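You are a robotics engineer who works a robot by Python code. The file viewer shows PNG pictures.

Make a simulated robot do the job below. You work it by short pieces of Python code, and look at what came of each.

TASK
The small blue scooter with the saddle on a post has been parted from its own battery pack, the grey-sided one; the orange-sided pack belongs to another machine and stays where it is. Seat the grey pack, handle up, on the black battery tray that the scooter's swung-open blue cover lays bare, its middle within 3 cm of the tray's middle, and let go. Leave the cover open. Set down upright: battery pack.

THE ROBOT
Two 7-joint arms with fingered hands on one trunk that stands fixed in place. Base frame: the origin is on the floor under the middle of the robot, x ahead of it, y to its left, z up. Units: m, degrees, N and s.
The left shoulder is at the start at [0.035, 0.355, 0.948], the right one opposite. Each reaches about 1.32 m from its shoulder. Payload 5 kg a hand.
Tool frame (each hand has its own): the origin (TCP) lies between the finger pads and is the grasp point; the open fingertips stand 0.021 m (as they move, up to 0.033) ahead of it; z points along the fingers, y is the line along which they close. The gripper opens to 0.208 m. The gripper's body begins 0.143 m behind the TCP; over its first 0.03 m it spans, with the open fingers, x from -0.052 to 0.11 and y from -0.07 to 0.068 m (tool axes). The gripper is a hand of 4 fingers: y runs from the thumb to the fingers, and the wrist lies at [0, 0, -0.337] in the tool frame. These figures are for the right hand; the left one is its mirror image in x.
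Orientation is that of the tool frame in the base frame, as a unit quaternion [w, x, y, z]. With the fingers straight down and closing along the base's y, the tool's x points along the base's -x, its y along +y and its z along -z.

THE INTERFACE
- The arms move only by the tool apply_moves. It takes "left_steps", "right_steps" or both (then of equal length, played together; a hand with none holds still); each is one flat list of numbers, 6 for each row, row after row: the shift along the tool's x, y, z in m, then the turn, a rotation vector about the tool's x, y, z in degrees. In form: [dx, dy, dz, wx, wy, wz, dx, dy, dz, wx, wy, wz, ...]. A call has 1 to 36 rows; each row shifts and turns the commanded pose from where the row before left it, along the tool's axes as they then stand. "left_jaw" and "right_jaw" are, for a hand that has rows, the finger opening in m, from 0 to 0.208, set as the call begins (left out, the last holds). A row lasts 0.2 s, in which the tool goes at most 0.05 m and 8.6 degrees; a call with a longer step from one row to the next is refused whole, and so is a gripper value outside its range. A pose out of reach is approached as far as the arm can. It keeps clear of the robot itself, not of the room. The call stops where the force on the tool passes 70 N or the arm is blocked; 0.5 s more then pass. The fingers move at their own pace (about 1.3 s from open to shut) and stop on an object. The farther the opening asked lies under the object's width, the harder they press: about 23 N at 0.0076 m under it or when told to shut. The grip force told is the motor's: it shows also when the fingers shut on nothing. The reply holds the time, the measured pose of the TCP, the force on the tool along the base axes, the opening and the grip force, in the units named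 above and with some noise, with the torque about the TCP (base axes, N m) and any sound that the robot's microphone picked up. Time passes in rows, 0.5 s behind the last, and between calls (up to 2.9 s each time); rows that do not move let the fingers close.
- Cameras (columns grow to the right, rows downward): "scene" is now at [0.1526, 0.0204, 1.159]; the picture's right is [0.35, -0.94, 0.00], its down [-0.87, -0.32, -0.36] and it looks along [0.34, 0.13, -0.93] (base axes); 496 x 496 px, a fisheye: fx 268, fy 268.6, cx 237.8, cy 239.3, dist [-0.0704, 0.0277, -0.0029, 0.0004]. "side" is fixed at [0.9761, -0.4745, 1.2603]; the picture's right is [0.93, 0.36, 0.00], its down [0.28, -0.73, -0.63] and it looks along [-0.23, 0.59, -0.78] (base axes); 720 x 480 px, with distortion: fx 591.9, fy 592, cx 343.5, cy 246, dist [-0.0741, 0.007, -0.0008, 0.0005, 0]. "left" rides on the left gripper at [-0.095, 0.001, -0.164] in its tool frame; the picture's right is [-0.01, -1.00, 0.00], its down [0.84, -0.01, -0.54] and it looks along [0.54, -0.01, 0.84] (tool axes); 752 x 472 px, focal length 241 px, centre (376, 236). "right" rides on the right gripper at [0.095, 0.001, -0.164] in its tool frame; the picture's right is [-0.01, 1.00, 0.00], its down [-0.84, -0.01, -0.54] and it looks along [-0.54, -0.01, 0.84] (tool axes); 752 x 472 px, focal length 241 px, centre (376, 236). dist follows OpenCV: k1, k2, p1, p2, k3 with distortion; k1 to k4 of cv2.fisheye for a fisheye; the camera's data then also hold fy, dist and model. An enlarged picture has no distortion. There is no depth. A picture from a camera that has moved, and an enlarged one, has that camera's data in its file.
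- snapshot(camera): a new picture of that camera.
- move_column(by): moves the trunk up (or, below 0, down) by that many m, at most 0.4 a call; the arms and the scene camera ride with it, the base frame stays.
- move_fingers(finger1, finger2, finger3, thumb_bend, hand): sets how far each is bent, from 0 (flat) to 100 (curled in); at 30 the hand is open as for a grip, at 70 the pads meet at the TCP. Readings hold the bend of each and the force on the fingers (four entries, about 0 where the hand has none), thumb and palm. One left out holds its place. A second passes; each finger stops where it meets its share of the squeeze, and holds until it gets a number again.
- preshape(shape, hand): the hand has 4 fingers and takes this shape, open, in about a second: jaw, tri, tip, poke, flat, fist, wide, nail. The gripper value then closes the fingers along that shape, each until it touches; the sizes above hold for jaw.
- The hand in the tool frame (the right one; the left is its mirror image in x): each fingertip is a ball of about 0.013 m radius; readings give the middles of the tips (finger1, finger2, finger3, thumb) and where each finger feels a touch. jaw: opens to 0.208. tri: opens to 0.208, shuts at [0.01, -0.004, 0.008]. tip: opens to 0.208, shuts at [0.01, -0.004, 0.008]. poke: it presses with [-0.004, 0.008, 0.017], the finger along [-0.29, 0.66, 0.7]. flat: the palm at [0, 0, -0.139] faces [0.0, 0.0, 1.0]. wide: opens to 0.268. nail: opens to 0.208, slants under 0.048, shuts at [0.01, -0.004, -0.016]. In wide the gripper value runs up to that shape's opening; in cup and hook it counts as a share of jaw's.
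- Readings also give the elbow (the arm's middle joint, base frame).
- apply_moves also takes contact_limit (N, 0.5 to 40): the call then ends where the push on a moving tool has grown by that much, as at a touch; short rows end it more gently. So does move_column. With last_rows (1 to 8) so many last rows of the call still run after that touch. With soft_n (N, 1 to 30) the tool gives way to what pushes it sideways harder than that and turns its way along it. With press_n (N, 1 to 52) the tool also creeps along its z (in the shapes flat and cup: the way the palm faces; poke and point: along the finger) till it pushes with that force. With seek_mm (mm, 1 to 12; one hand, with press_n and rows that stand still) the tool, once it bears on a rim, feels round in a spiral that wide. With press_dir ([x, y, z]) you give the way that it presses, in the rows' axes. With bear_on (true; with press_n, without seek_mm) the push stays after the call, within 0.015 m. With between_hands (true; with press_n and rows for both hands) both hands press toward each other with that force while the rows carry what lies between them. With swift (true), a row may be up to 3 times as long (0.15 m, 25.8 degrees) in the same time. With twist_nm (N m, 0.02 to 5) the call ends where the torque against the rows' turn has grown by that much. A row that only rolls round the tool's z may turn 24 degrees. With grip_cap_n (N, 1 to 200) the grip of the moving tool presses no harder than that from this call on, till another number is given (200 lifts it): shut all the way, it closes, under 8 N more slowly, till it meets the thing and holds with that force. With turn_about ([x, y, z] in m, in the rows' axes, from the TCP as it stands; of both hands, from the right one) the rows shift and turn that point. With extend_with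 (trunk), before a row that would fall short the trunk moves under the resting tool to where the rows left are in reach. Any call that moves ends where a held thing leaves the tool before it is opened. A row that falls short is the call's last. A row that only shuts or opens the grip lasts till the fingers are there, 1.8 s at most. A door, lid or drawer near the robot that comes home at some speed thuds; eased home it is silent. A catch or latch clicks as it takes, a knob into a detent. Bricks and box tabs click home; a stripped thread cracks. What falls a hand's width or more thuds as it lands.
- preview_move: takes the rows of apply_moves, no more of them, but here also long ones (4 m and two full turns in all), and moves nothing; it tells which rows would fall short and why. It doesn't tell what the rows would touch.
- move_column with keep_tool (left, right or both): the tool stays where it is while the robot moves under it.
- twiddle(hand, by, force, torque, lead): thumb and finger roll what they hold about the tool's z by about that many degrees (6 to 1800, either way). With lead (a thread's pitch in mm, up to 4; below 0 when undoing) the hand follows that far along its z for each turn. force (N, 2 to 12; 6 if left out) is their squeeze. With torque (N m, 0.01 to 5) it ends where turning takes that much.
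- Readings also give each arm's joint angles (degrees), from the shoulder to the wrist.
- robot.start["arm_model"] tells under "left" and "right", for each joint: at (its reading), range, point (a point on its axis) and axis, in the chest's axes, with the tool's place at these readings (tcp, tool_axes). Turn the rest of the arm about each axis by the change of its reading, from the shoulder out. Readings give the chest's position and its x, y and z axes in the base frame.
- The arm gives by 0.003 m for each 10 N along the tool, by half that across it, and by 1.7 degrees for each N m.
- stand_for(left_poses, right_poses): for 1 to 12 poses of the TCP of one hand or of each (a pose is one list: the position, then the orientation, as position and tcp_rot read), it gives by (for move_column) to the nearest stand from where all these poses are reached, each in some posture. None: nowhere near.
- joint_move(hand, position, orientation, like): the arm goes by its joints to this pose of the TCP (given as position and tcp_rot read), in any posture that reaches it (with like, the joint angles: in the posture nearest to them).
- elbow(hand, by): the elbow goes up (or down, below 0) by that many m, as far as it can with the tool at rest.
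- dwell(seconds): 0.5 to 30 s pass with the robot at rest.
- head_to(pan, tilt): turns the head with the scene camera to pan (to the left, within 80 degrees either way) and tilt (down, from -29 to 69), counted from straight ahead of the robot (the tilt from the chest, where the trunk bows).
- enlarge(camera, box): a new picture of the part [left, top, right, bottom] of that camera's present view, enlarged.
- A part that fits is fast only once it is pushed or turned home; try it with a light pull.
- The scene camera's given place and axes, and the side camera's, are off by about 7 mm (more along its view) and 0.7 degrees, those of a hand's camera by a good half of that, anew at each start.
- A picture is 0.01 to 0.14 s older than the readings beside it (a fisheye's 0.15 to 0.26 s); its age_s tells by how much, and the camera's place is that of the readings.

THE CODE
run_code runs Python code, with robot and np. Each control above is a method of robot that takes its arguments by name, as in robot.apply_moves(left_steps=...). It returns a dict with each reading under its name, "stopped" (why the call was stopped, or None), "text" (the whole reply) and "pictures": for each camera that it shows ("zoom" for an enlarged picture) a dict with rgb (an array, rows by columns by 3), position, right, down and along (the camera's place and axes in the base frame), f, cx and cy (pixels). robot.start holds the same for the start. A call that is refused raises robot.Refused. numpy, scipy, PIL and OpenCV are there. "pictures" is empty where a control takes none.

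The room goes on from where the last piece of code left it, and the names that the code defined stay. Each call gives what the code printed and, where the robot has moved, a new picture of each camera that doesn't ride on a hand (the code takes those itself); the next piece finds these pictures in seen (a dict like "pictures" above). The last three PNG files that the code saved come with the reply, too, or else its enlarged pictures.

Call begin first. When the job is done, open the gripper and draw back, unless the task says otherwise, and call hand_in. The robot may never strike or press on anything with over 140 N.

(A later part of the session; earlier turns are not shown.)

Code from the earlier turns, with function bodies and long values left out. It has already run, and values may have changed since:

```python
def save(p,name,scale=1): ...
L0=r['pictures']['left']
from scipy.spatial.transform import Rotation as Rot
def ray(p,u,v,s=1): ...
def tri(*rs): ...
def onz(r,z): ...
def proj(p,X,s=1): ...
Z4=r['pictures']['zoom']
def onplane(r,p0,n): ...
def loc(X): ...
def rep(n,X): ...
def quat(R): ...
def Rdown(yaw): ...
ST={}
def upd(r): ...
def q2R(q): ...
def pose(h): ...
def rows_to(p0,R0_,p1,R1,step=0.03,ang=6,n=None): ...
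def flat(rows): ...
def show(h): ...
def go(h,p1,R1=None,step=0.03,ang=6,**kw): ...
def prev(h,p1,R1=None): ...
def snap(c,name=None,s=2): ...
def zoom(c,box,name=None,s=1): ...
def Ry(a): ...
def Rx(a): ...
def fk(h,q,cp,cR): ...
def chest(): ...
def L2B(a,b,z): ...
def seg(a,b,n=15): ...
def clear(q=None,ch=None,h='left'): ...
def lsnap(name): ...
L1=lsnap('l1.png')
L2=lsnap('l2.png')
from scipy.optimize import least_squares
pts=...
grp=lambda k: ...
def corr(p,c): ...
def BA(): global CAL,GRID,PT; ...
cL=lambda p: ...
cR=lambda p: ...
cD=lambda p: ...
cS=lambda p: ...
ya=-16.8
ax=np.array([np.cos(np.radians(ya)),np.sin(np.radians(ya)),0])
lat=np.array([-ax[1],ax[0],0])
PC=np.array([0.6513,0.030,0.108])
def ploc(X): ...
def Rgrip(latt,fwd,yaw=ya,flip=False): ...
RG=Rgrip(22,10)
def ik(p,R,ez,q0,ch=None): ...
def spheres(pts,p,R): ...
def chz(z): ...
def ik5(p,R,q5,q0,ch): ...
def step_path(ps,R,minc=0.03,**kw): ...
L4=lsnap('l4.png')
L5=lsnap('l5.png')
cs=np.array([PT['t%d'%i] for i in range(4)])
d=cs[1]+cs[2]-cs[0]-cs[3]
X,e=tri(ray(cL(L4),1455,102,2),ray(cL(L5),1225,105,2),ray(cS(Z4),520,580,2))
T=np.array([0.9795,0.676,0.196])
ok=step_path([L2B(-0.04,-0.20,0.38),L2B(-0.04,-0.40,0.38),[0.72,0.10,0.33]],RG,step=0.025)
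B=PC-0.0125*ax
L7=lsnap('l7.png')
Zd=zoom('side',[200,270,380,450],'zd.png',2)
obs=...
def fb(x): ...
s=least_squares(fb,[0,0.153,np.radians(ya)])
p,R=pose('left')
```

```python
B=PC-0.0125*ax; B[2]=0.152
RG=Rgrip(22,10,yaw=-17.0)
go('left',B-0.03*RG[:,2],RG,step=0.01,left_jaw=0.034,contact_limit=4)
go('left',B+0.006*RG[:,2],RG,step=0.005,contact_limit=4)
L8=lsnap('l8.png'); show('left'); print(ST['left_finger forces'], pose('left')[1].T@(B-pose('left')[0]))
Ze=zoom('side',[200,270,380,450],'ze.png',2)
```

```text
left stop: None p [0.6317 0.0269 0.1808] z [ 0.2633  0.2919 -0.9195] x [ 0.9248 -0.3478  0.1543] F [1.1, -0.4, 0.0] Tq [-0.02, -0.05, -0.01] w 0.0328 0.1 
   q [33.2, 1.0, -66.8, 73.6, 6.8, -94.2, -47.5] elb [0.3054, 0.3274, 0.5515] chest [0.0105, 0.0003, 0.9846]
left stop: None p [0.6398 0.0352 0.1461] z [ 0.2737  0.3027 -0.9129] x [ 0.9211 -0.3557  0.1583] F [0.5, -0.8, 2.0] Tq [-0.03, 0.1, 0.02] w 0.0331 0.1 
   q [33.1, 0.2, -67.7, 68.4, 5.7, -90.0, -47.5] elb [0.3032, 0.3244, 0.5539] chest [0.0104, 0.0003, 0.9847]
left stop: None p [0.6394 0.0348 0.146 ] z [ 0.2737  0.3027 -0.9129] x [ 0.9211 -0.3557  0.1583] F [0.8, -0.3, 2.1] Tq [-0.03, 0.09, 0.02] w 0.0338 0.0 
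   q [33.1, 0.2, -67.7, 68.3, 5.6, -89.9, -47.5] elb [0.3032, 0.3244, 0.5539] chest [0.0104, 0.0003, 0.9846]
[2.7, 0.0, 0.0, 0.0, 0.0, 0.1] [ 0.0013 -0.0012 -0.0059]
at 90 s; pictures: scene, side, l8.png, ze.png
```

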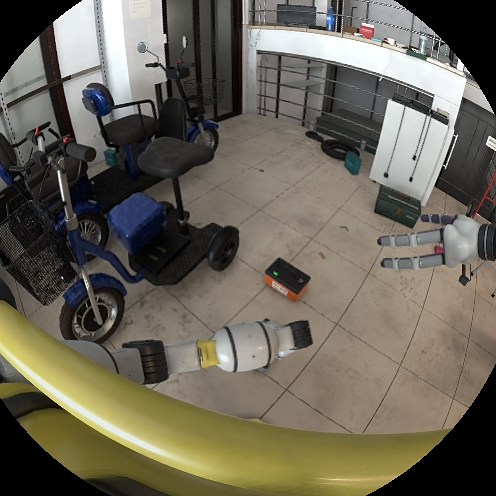

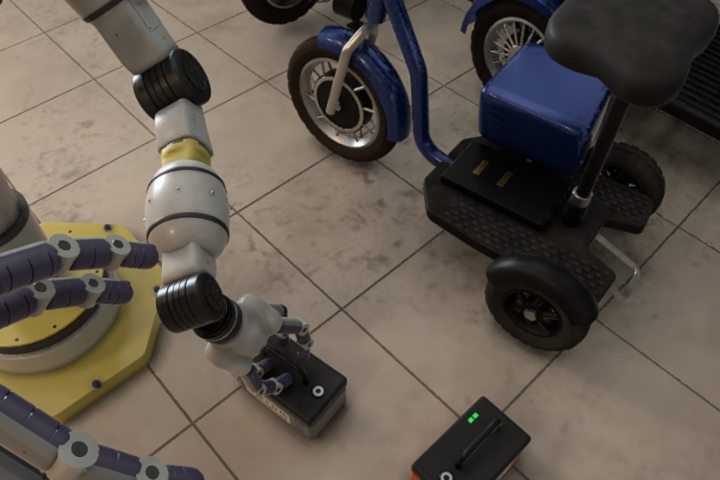

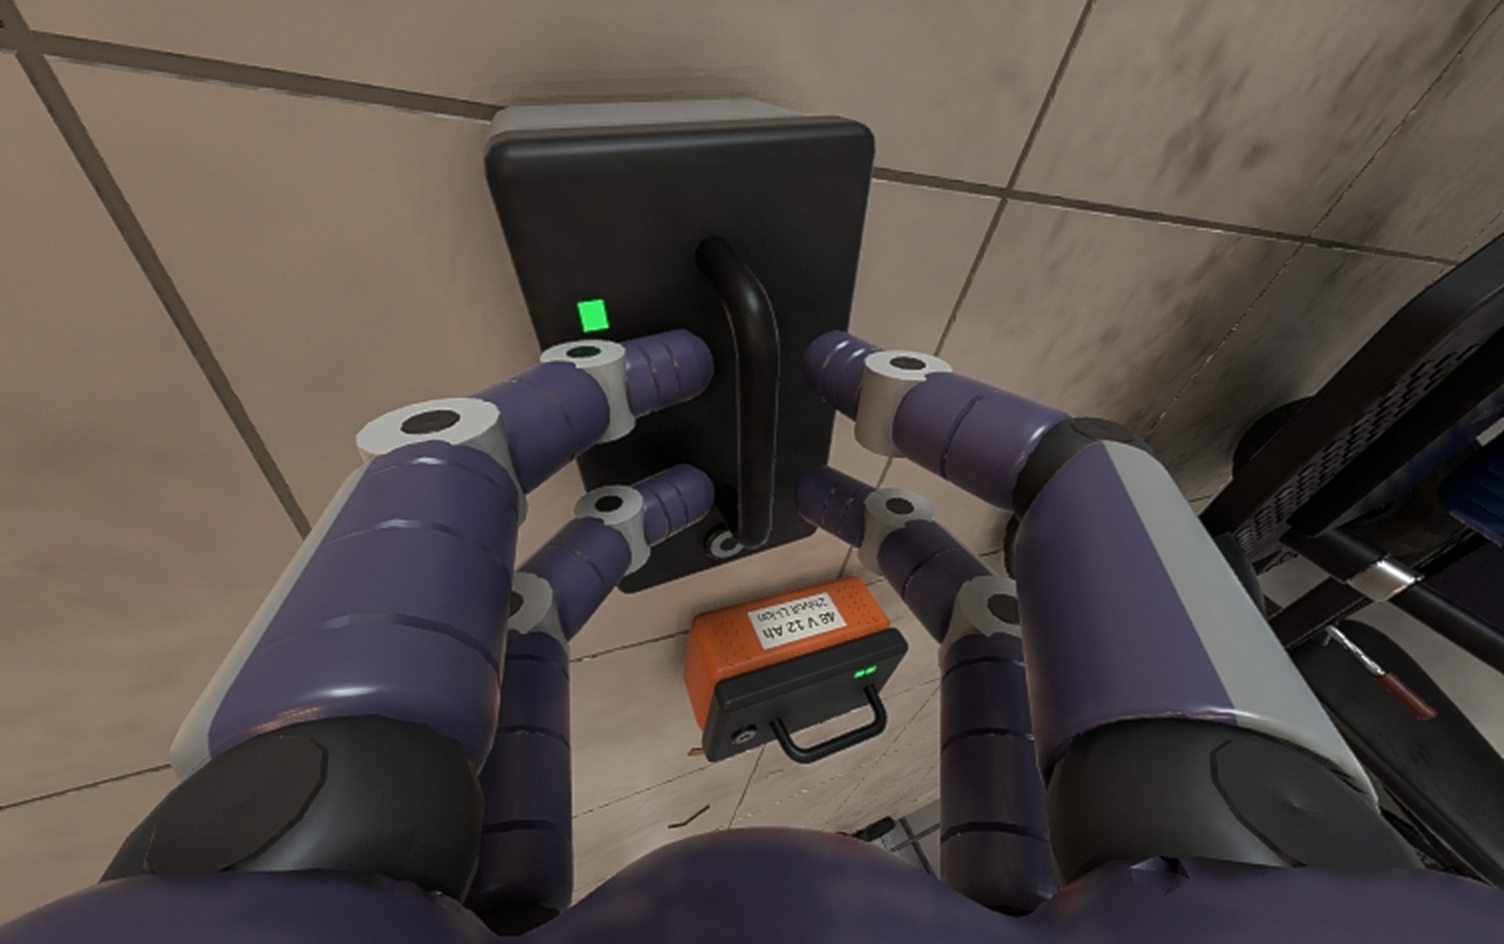

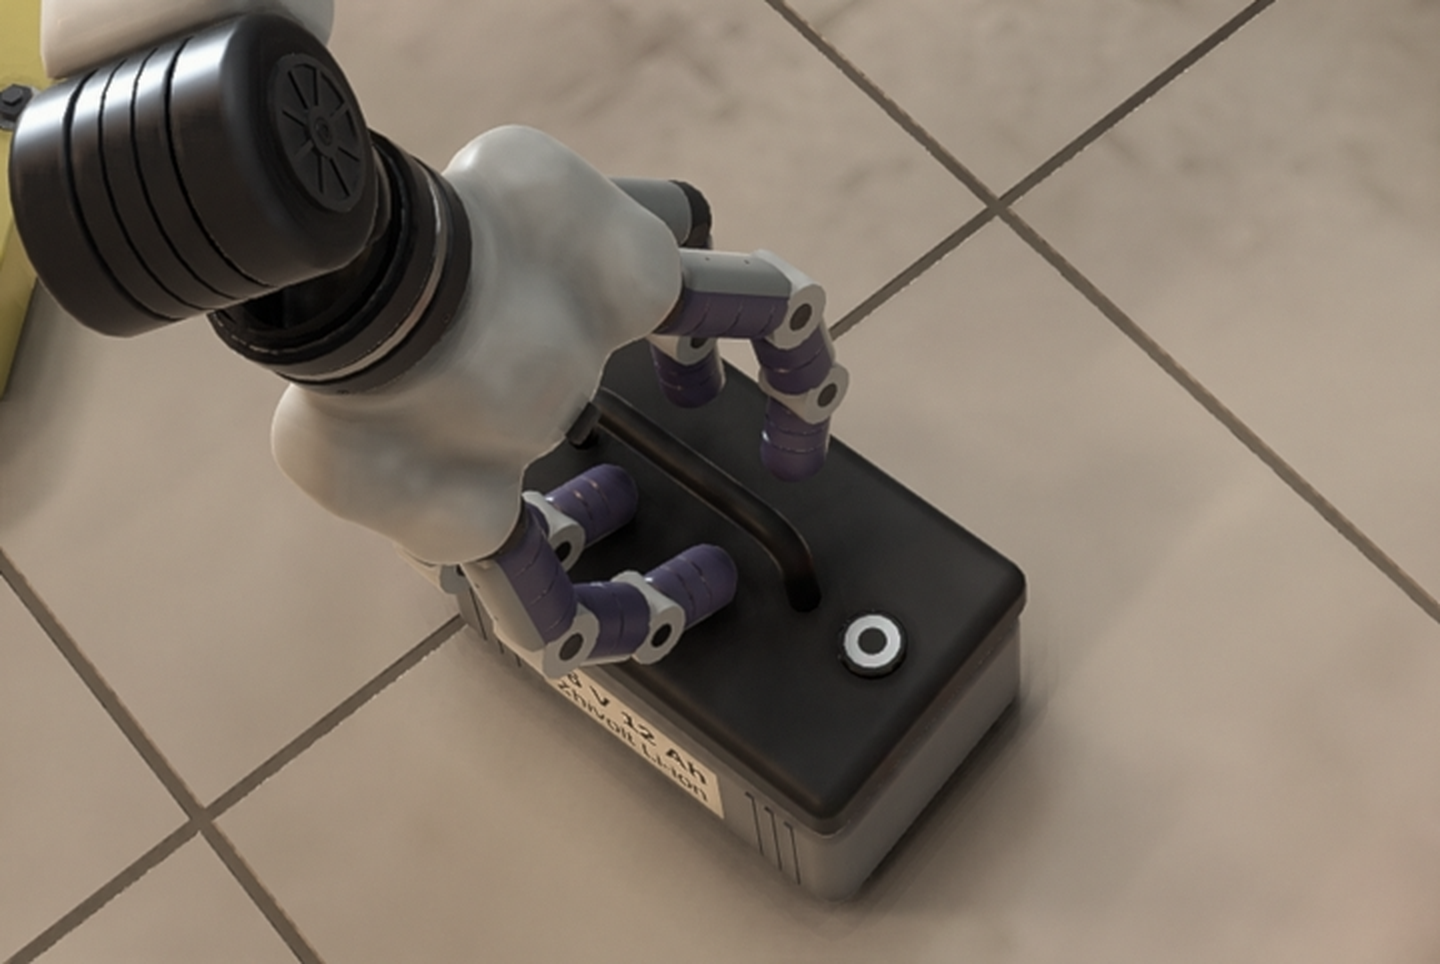

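```python
r=upd(robot.apply_moves(left_steps=[0]*18,left_jaw=0.0)); show('left'); print(ST['left_finger forces'],ST['left_fingertips'],ST['left_bend'])
L9=lsnap('l9.png')
p,R=pose('left')
go('left',p+[0,0,0.012],RG,step=0.002); print(ST['left_finger forces'],ST['left_fingertips'])
go('left',p+[0,0,0.03],RG,step=0.003); print(ST['left_finger forces'],ST['left_fingertips'])
L10=lsnap('l10.png'); print(ST['text'])
Zf=zoom('side',[200,270,380,450],'zf.png',2)
```

```text
left stop: None p [0.6395 0.039  0.14  ] z [ 0.2653  0.3141 -0.9116] x [ 0.924  -0.353   0.1473] F [0.1, 2.5, -13.9] Tq [0.18, 0.31, 0.06] w 0.0002 23.3 
   q [33.1, 0.1, -67.7, 67.3, 5.8, -89.6, -47.6] elb [0.3045, 0.32, 0.554] chest [0.0113, 0.0005, 0.985]
[0.0, 0.0, 0.0, 0.1, 0.1, 0.1] [[-0.0286, 0.011, 0.0076], [0.0291, 0.0089, 0.0079], [0.029, -0.0068, 0.0054], [-0.0284, -0.0077, 0.008]] [71.0, 71.0, 72.0, 70.0]
left stop: None p [0.6409 0.037  0.1512] z [ 0.2692  0.3039 -0.9139] x [ 0.9234 -0.3512  0.1552] F [0.7, -0.4, -21.5] Tq [0.33, 0.54, -0.05] w 0.0002 22.7 
   q [33.1, 0.5, -67.4, 69.1, 5.9, -90.5, -47.6] elb [0.303, 0.327, 0.5521] chest [0.0116, 0.0005, 0.9853]
[0.0, 27.0, 0.1, 0.1, 0.0, 0.1] [[-0.0286, 0.011, 0.0076], [0.0292, 0.0101, 0.0088], [0.029, -0.0068, 0.0054], [-0.0284, -0.0077, 0.008]]
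left stop: None p [0.6377 0.0358 0.1691] z [ 0.2743  0.3012 -0.9133] x [ 0.9227 -0.3501  0.1617] F [-0.1, 0.3, -23.1] Tq [0.34, 0.54, -0.01] w 0.0002 22.9 
   q [33.1, 1.4, -67.1, 72.3, 6.0, -92.6, -47.6] elb [0.3055, 0.3341, 0.5504] chest [0.0116, 0.0005, 0.9852]
[0.0, 27.4, 0.0, 0.1, 0.0, 0.1] [[-0.0286, 0.011, 0.0076], [0.0292, 0.0101, 0.0088], [0.029, -0.0068, 0.0054], [-0.0284, -0.0077, 0.008]]
time: 96.0
left_position: [0.6377, 0.0357, 0.1691]
left_tcp_rot: [-0.175, 0.965, -0.161, 0.113]
left_force: [0.5, 0.2, -23.3]
left_mean force: [-0.16, 0.13, -23.81]
left_ft_torque: [0.34, 0.54, 0.01]
left_gripper_width: 0.0002
left_gripper_force: 23.3
left_shape: jaw
left_bend: [71.0, 71.0, 72.0, 70.0]
left_finger forces: [0.0, 27.3, 0.0, 0.1, 0.0, 0.0]
left_fingertips: [[-0.0286, 0.011, 0.0076], [0.0292, 0.0101, 0.0088], [0.029, -0.0068, 0.0054], [-0.0284, -0.0077, 0.008]]
left_touch: [-, [0.0298, 0.0059, 0.0008], -, -]
left_joint angles: [33.1, 1.4, -67.1, 72.2, 5.9, -92.7, -47.6]
left_elbow: [0.3032, 0.3356, 0.5521]
right_position: [0.7205, -0.3196, 0.7874]
right_tcp_rot: [0.394, -0.311, 0.853, 0.144]
right_force: [-0.2, -0.7, -0.1]
right_mean force: [-0.15, -0.09, -0.2]
right_ft_torque: [0.01, -0.06, -0.02]
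right_gripper_width: 0.2079
right_gripper_force: 0.2
right_shape: jaw
right_bend: [30.0, 30.0, 30.0, 30.0]
right_finger forces: [0.0, 0.0, 0.0, 0.0, 0.0, 0.1]
right_fingertips: [[0.0287, 0.1172, 0.0082], [-0.0286, 0.1168, 0.0075], [-0.0291, -0.1174, 0.0078], [0.0288, -0.1167, 0.0084]]
right_joint angles: [38.0, 55.2, -19.6, 126.4, -109.8, 73.4, 98.3]
right_elbow: [0.2348, -0.7679, 0.761]
trunk travel left (down, up): [-0.362, 0.259]
chest position: [0.0116, 0.0005, 0.9852]
chest axes: [[0.9991, 0.0, -0.0427], [0.0, 1.0, 0.0], [0.0427, 0.0, 0.9991]]
head pan, tilt: [14.9, 44.9]
at 96 s; pictures: scene, side, l9.png, l10.png, zf.png
```

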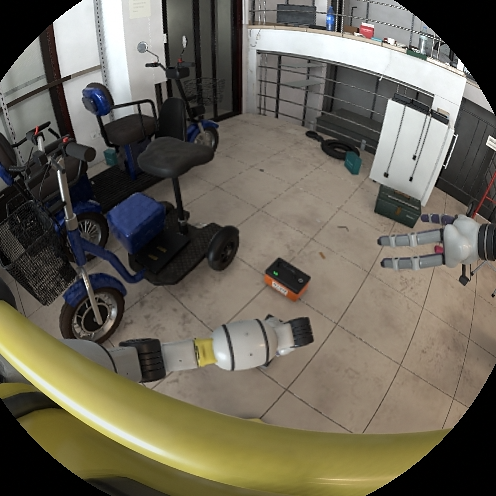

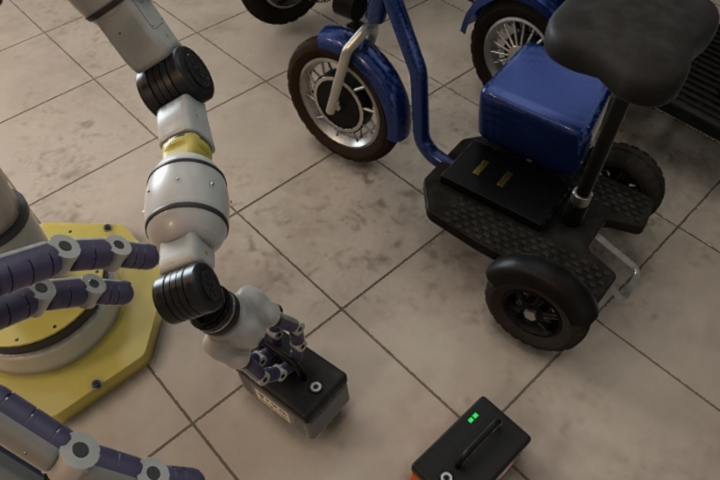

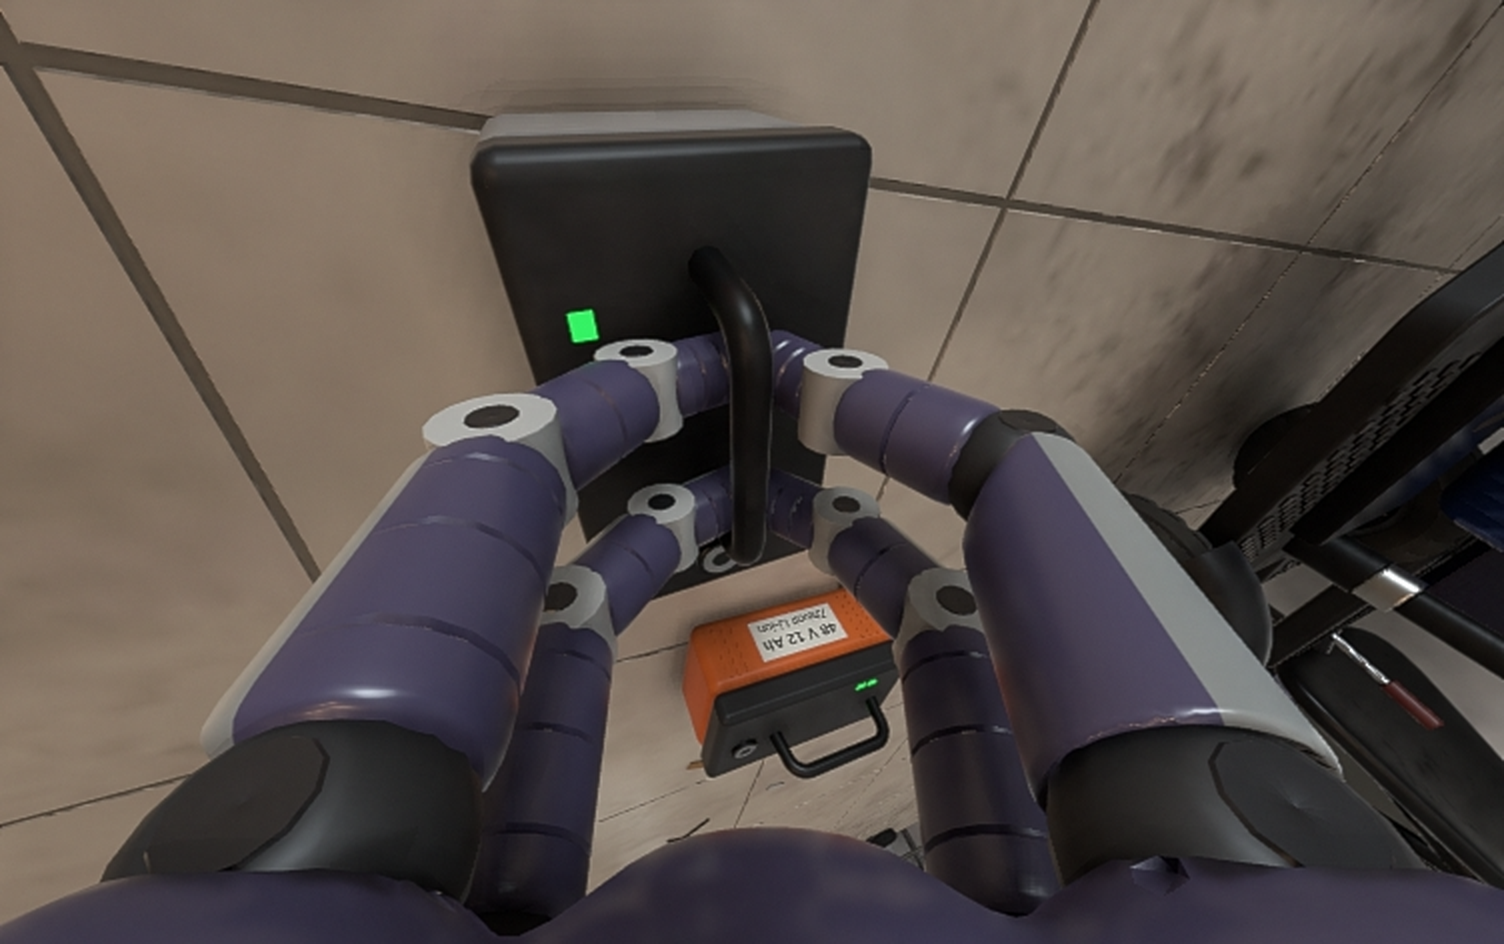

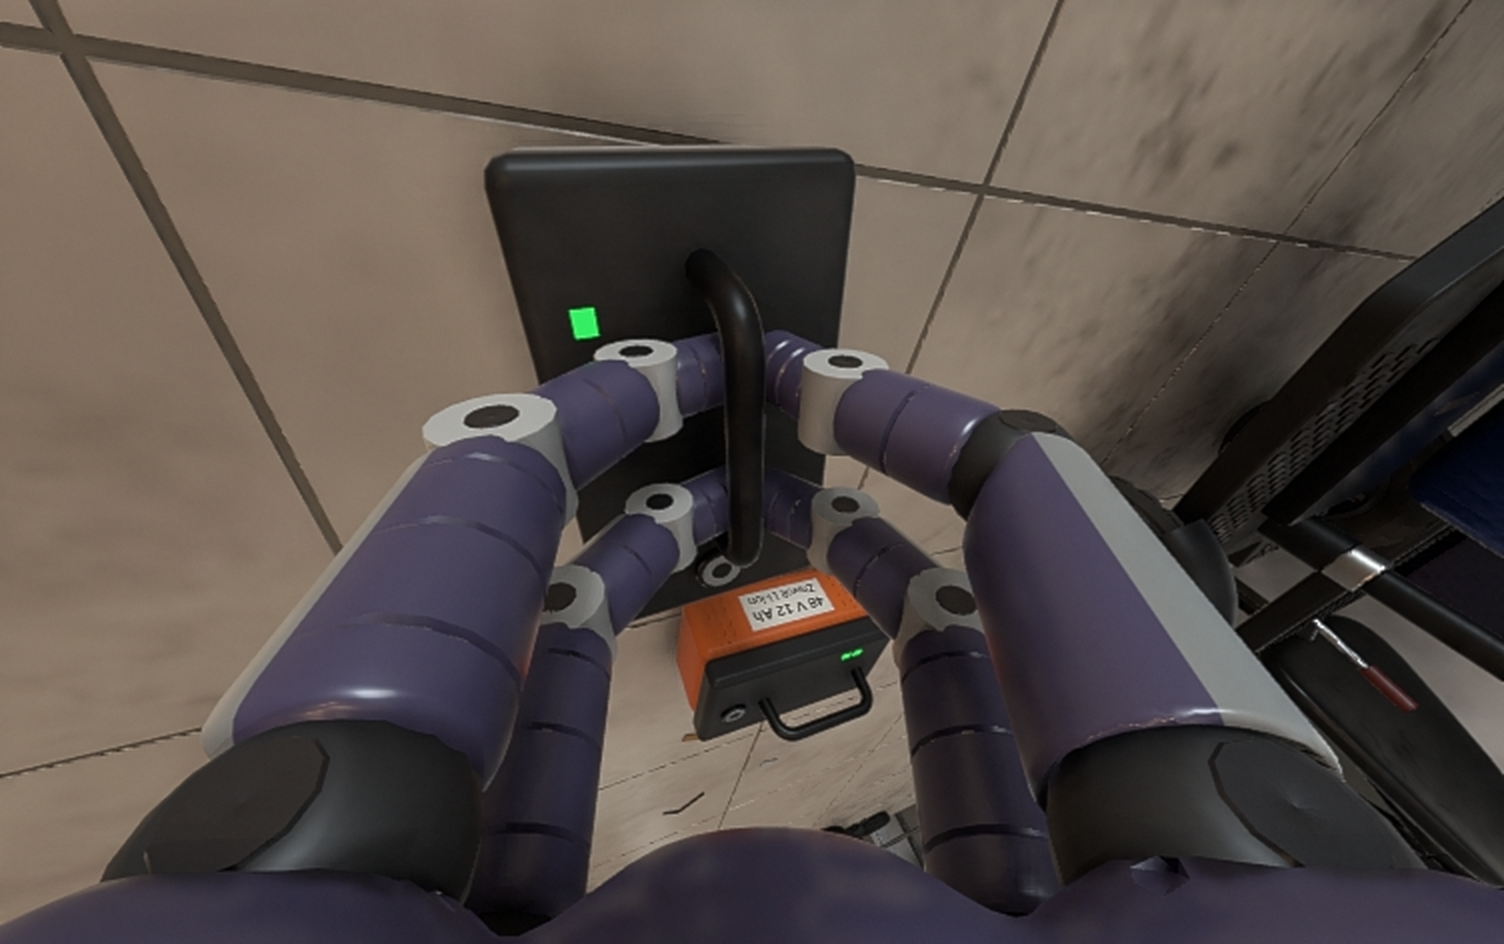

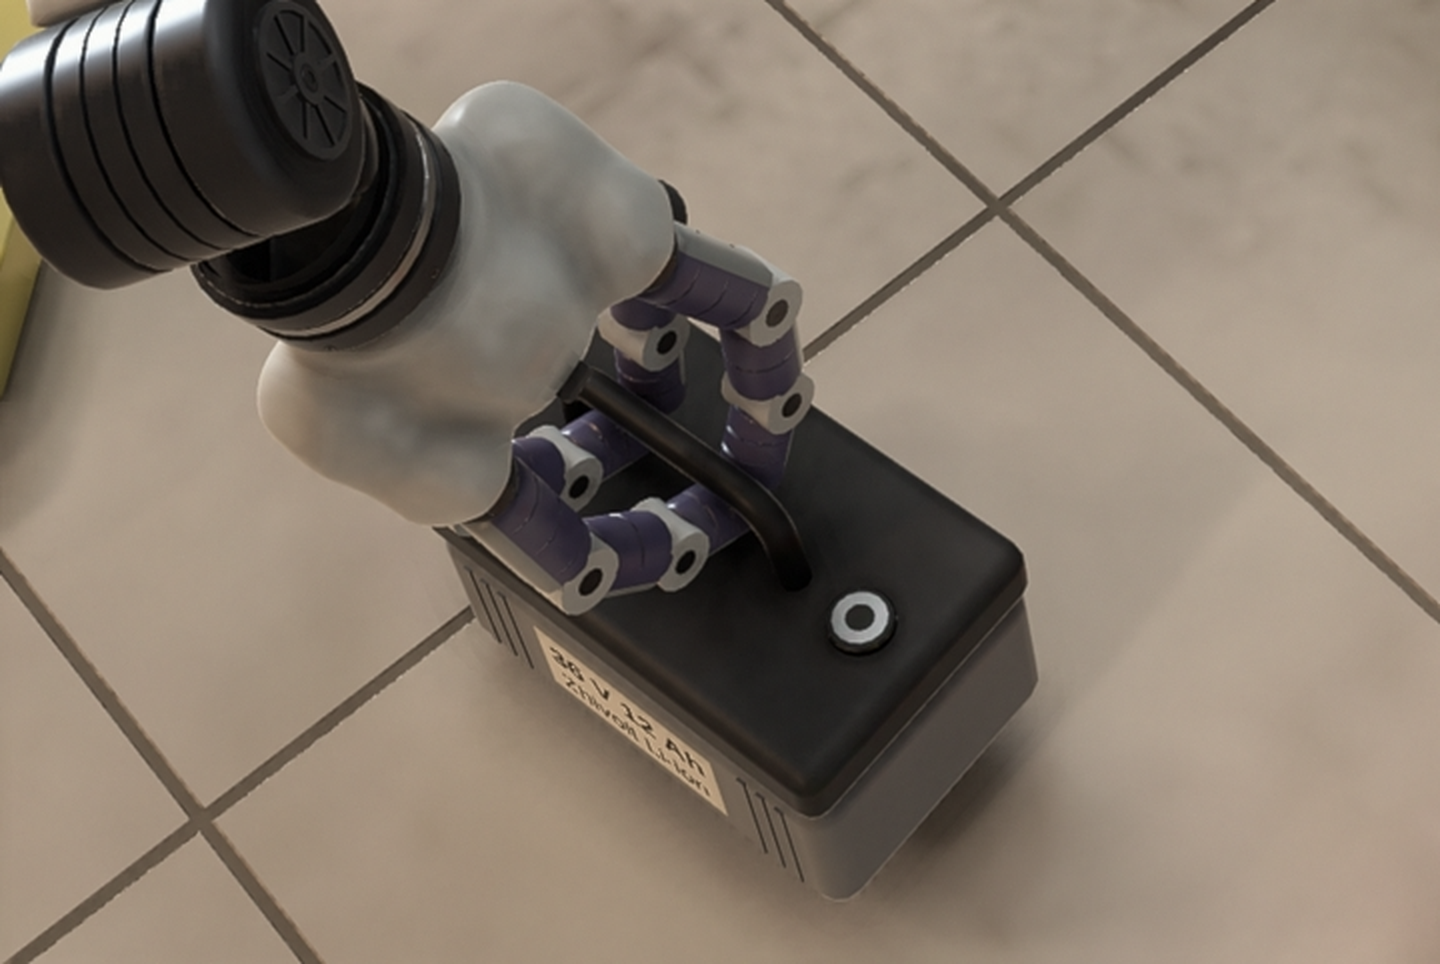

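```python
def smooth(h,p1,R1,n,**kw):
    p0,R0_=pose(h); rv=Rot.from_matrix(R0_.T@R1).as_rotvec(); s=(1-np.cos(np.linspace(0,np.pi,n+1)))/2
    rows=[];R=R0_.copy();d=np.array(p1)-p0
    for ds in np.diff(s):
        rows.append(list(R.T@d*ds)+list(np.degrees(rv*ds))); R=R@Rot.from_rotvec(rv*ds).as_matrix()
    r=upd(robot.apply_moves(**{h+'_steps':flat(rows)},**kw)); show(h); print('   ',ST['left_finger forces'],clear(),loc(pose('left')[0])); return r
smooth('left',[0.66,0.05,0.25],RG,14)
L11=lsnap('l11.png'); print(ST['left_mean force'],ST['left_ft_torque'],ST['left_touch'])
Zg=zoom('side',[190,220,400,430],'zg.png',2)
```

```text
left stop: None p [0.6621 0.0516 0.2506] z [ 0.2767  0.3029 -0.912 ] x [ 0.9221 -0.3508  0.1633] F [3.2, -0.6, -23.5] Tq [0.31, 0.29, 0.04] w 0.0002 23.1 
   q [36.0, 3.7, -64.5, 80.6, 8.3, -100.3, -50.1] elb [0.3289, 0.3566, 0.5677] chest [0.0117, 0.0005, 0.9852]
    [0.0, 25.8, 0.0, 0.0, 0.1, 0.1] {'basket': 0.305, 'bar': 0.312, 'stem': 0.397, 'fwheel': 0.368, 'seat': 0.586, 'cover': 0.614, 'post': 0.73} [-0.1234 -0.6895  0.2506]
[0.41, 0.08, -23.36] [0.33, 0.49, 0.06] [None, [0.0295, 0.0066, 0.0007], None, None]
at 100 s; pictures: scene, side, l11.png, zg.png
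```

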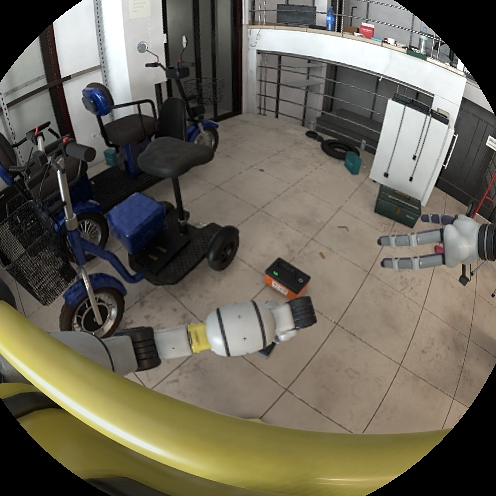

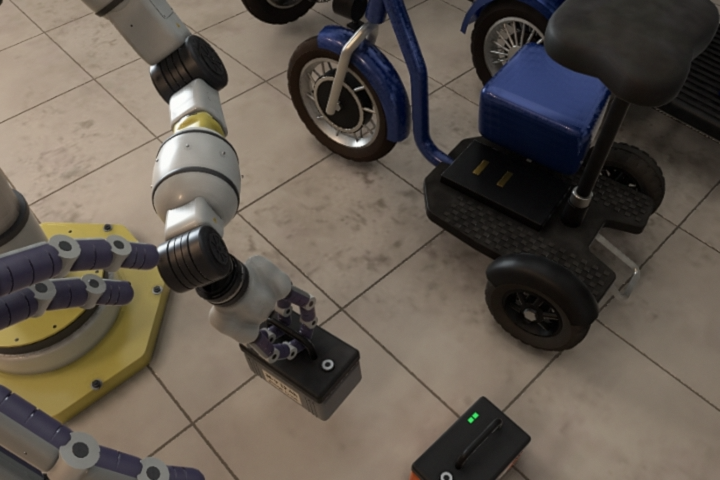

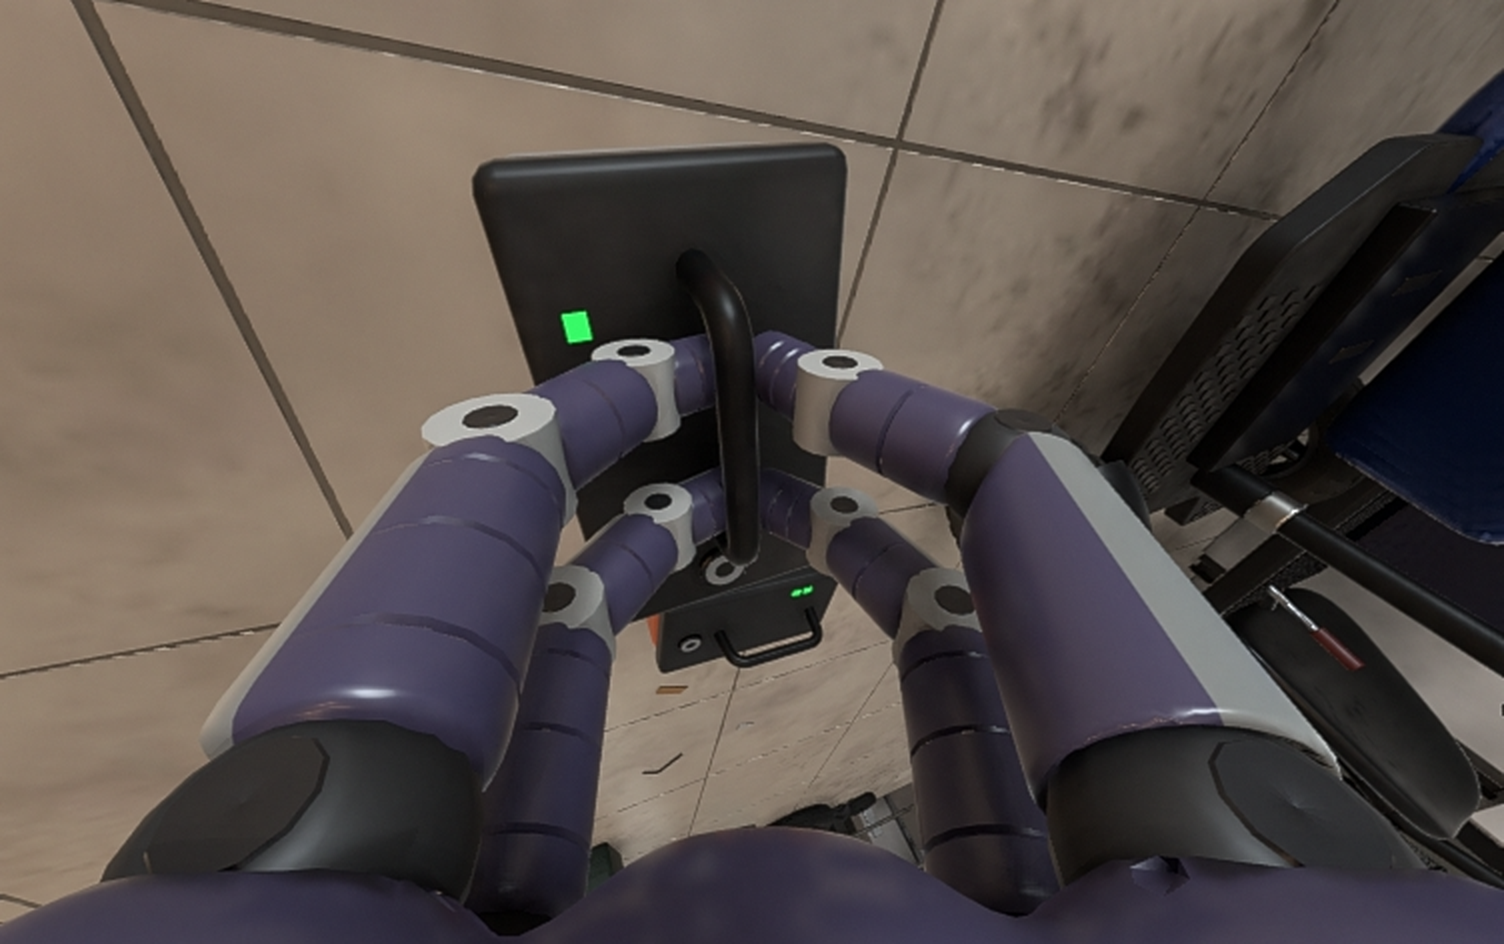

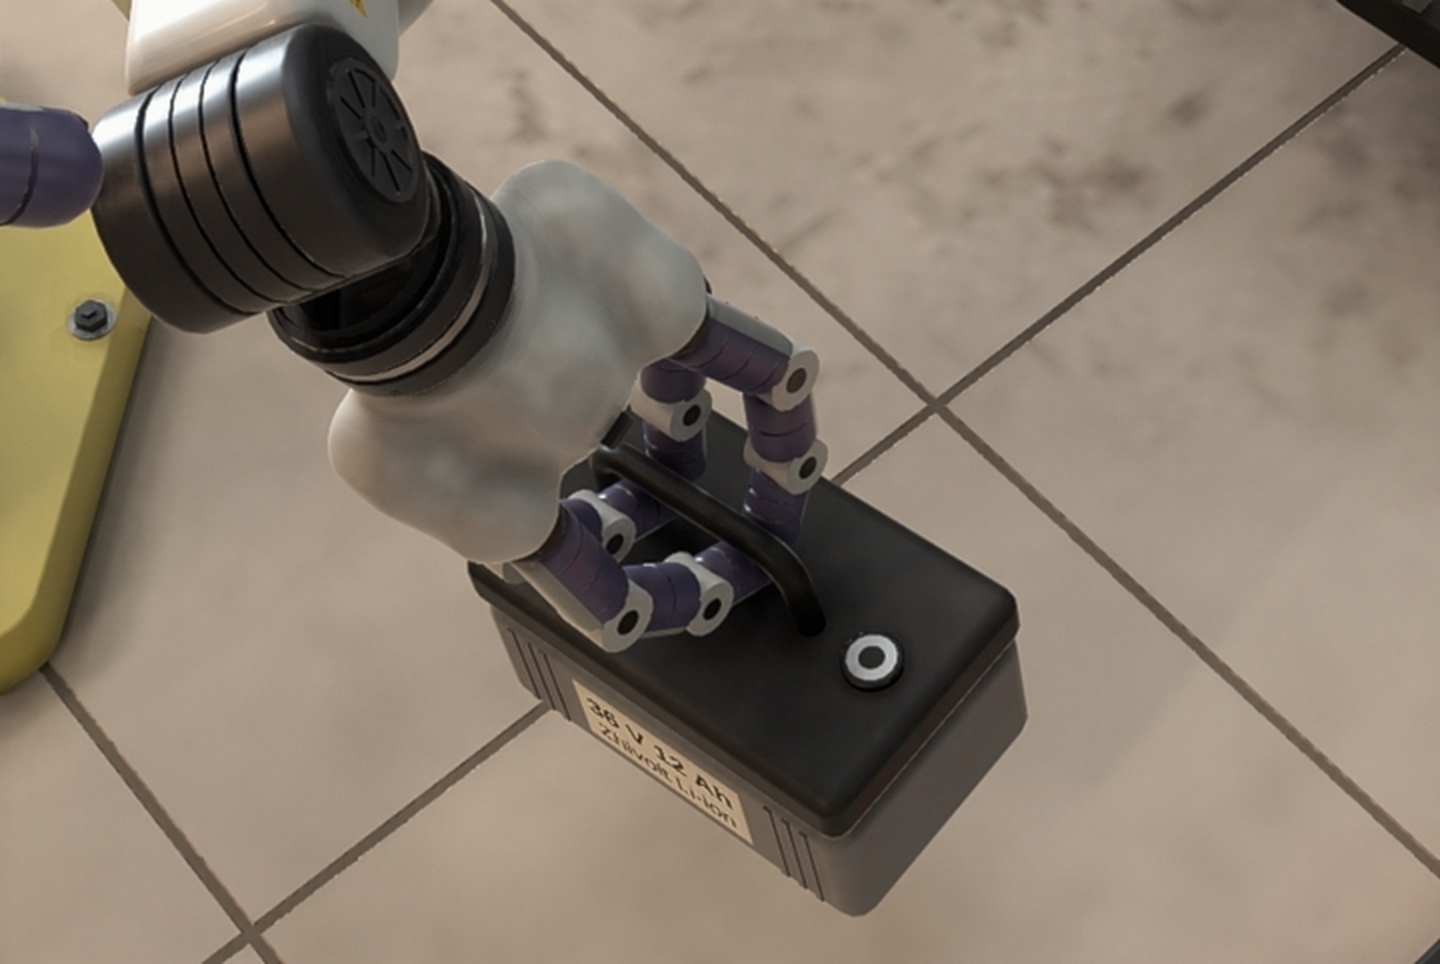

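```python
ya0=-17.0; Rp0=Rot.from_euler('z',ya0,degrees=True).as_matrix(); P0=np.array([PC[0],PC[1],0])
def mk(X): return Rp0.T@(X-P0)
MP={'led':mk(np.array([0.582,0.004,0.1095])),'lock':mk(np.array([0.7288,0.0058,0.114]))}
MP['fn']=mk(onz(ray(cL(L8),497,152,2),0.106)); MP['ff']=mk(onz(ray(cL(L8),866,128,2),0.106))
MP['rn']=mk(onz(ray(cD(Ze),828,805,2),0.106)); MP['rf']=mk(onz(ray(cD(Ze),1018,580,2),0.106))
MP['bn']=mk(onz(ray(cD(Ze),838,898,2),0.002))
print(MP)
def packpose(obs,p0):
    def f(x):
        R=Rot.from_euler('ZYX',x[3:],degrees=True).as_matrix()
        return np.concatenate([np.cross(x[:3]+R@MP[n]-ray(c,*uv,2)[0],ray(c,*uv,2)[1]) for n,c,uv in obs])
    s=least_squares(f,np.r_[p0,ya0,0,0]); print('pack bottom centre',s.x[:3],'loc',loc(s.x[:3]),'yaw,pitch,roll',s.x[3:],'res',np.abs(s.fun).max()); return s.x
x=packpose([('led',cL(L11),(577,327)),('lock',cL(L11),(723,569)),('fn',cL(L11),(485,174)),('ff',cL(L11),(838,154)),('lock',cD(Zg),(871,657)),('rn',cD(Zg),(835,812)),('rf',cD(Zg),(1011,605)),('bn',cD(Zg),(860,914))],pose('left')[0]-[0,0,0.15])
print('rel to tcp',(x[:3]-pose('left')[0])@np.c_[ax,lat,[0,0,1]])
smooth('left',[0.76,0.15,0.38],RG,26)
smooth('left',L2B(-0.06,-0.40,0.39),RG,22)
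L12=lsnap('l12.png'); print(ST['left_touch'],ST['left_fingertips'])
```

```text
{'led': array([-0.0587, -0.0451,  0.1095]), 'lock': array([ 0.0812, -0.0005,  0.114 ]), 'fn': array([-0.1079, -0.0607,  0.106 ]), 'ff': array([-0.1083,  0.0595,  0.106 ]), 'rn': array([ 0.1074, -0.0596,  0.106 ]), 'rf': array([0.1084, 0.0593, 0.106 ]), 'bn': array([ 0.1044, -0.0577,  0.002 ])}
pack bottom centre [0.6879 0.0344 0.1099] loc [-0.0937 -0.6985  0.1099] yaw,pitch,roll [-17.6426  -6.5177   0.4578] res 0.0018762195317305608
rel to tcp [ 0.0309 -0.0092 -0.1411]
left stop: None p [0.7554 0.153  0.3798] z [ 0.2734  0.3051 -0.9122] x [ 0.9224 -0.3522  0.1587] F [-1.4, 0.4, -23.5] Tq [0.37, 0.58, -0.02] w 0.0002 23.0 
   q [44.0, 11.2, -56.9, 87.1, 16.0, -106.4, -59.1] elb [0.3846, 0.422, 0.619] chest [0.0118, 0.0007, 0.9852]
    [0.0, 28.4, 0.0, 0.1, 0.0, 0.0] {'basket': 0.223, 'bar': 0.257, 'stem': 0.313, 'fwheel': 0.313, 'seat': 0.451, 'cover': 0.548, 'post': 0.591} [-0.0634 -0.5655  0.3798]
left stop: None p [0.8068 0.3078 0.3878] z [ 0.2722  0.2976 -0.915 ] x [ 0.9224 -0.3514  0.1601] F [-1.1, 0.3, -24.7] Tq [0.43, 0.58, -0.01] w 0.0002 22.5 
   q [44.6, 22.8, -51.7, 88.1, 21.4, -100.3, -67.2] elb [0.3715, 0.5269, 0.641] chest [0.011, 0.0006, 0.9833]
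    [0.1, 28.7, 0.0, 0.1, 0.1, 0.0] {'basket': 0.128, 'bar': 0.24, 'stem': 0.243, 'fwheel': 0.249, 'seat': 0.305, 'cover': 0.447, 'post': 0.442} [-0.0589 -0.4024  0.3878]
[None, [0.0306, 0.0079, 0.0012], None, None] [[-0.0294, 0.0134, 0.0091], [0.0287, 0.0112, 0.0101], [0.029, -0.0049, 0.0053], [-0.0293, -0.0054, 0.0065]]
at 111 s; pictures: scene, side, l12.png
```

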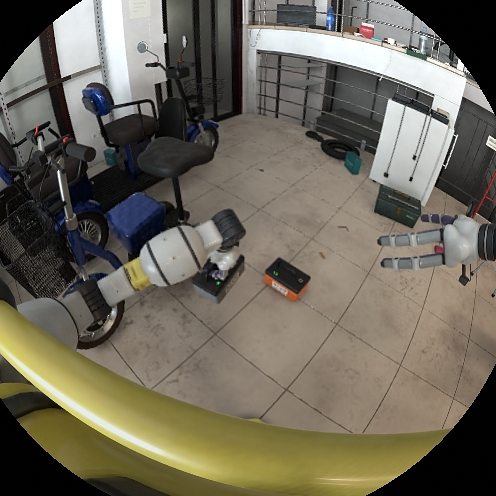

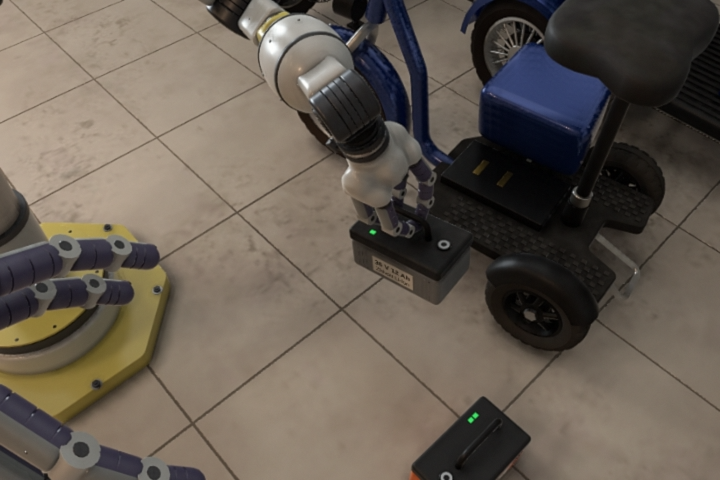

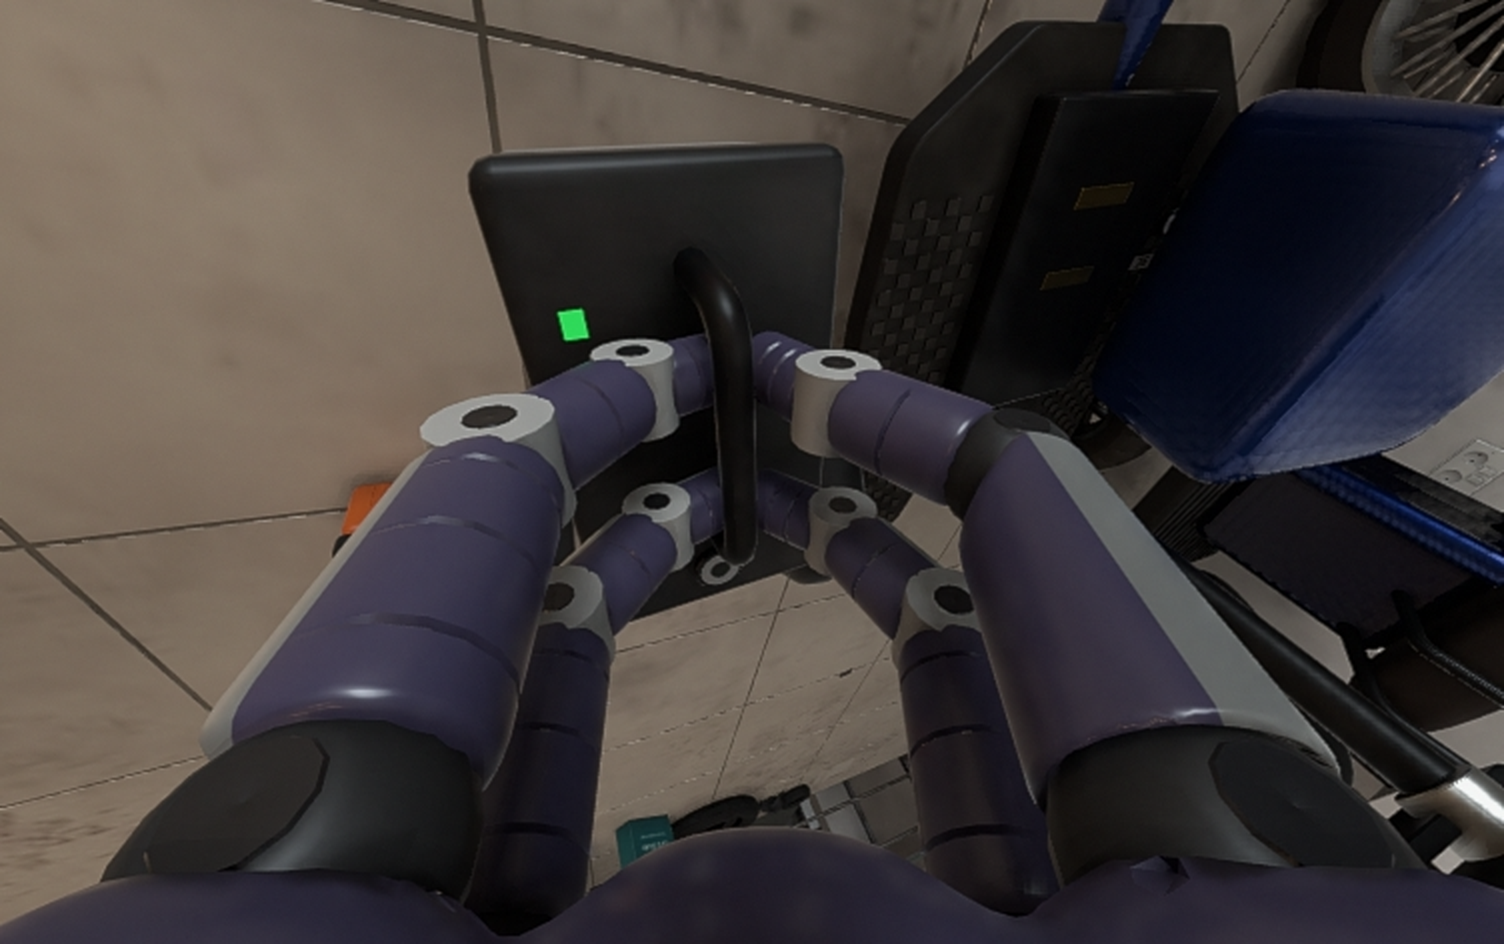

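```python
smooth('left',L2B(-0.06,-0.28,0.39),RG,16)
upd(robot.elbow(hand='left',by=-0.08)); show('left'); print(clear(),ST['left_finger forces'])
if clear()['basket']>0.12:
    smooth('left',L2B(-0.05,-0.13,0.385),RG,20)
    upd(robot.elbow(hand='left',by=-0.025)); show('left'); print(clear(),ST['left_finger forces'])
L13=lsnap('l13.png'); print(ST['left_touch'],ST['left_fingertips'])
Zh=zoom('side',[380,40,680,280],'zh.png',2)
```

```text
left stop: None p [0.8425 0.4269 0.3886] z [ 0.271   0.3056 -0.9128] x [ 0.9236 -0.3497  0.1571] F [-1.5, -1.3, -24.3] Tq [0.41, 0.53, -0.01] w 0.0002 23.0 
   q [45.2, 30.1, -48.6, 84.9, 25.0, -94.2, -74.0] elb [0.3546, 0.587, 0.6675] chest [0.011, 0.0007, 0.9833]
    [0.0, 28.0, 0.0, 0.0, 0.1, 0.1] {'basket': 0.074, 'bar': 0.224, 'stem': 0.181, 'fwheel': 0.231, 'seat': 0.205, 'cover': 0.33, 'post': 0.34} [-0.0592 -0.2781  0.3886]
left stop: None p [0.8419 0.428  0.3875] z [ 0.2704  0.298  -0.9155] x [ 0.9228 -0.3512  0.1582] F [-0.5, -0.4, -23.1] Tq [0.34, 0.48, 0.0] w 0.0002 22.8 
   q [35.5, 18.8, -27.3, 84.8, 7.9, -98.4, -89.1] elb [0.325, 0.5063, 0.592] chest [0.0109, 0.0009, 0.9833]
{'basket': 0.163, 'bar': 0.258, 'stem': 0.233, 'fwheel': 0.251, 'seat': 0.204, 'cover': 0.328, 'post': 0.338} [0.0, 27.7, 0.0, 0.1, 0.1, 0.1]
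left stop: None p [0.893  0.565  0.3877] z [ 0.2755  0.3079 -0.9107] x [ 0.9254 -0.3416  0.1644] F [0.4, -0.2, -23.9] Tq [0.37, 0.49, 0.01] w 0.0002 23.5 
   q [39.6, 24.3, -23.2, 73.7, 12.2, -89.7, -97.1] elb [0.344, 0.5523, 0.6295] chest [0.0109, 0.0009, 0.9836]
    [0.0, 28.5, 0.0, 0.1, 0.0, 0.0] {'basket': 0.093, 'bar': 0.237, 'stem': 0.141, 'fwheel': 0.211, 'seat': 0.106, 'cover': 0.196, 'post': 0.228} [-0.0507 -0.1313  0.3877]
left stop: None p [0.8927 0.5654 0.3874] z [ 0.2755  0.3058 -0.9114] x [ 0.9247 -0.3433  0.1644] F [0.5, 0.8, -23.2] Tq [0.4, 0.54, 0.04] w 0.0002 22.7 
   q [37.4, 18.5, -13.7, 73.9, 3.9, -90.7, -103.7] elb [0.3406, 0.5098, 0.6055] chest [0.0111, 0.0008, 0.9829]
{'basket': 0.119, 'bar': 0.248, 'stem': 0.168, 'fwheel': 0.22, 'seat': 0.108, 'cover': 0.196, 'post': 0.229} [0.0, 28.5, 0.1, 0.0, 0.1, 0.0]
[None, [0.0303, 0.009, 0.0016], None, None] [[-0.0297, 0.0122, 0.0085], [0.0287, 0.0121, 0.0102], [0.029, -0.0049, 0.0053], [-0.0293, -0.0054, 0.0065]]
at 122 s; pictures: scene, side, l13.png, zh.png
```

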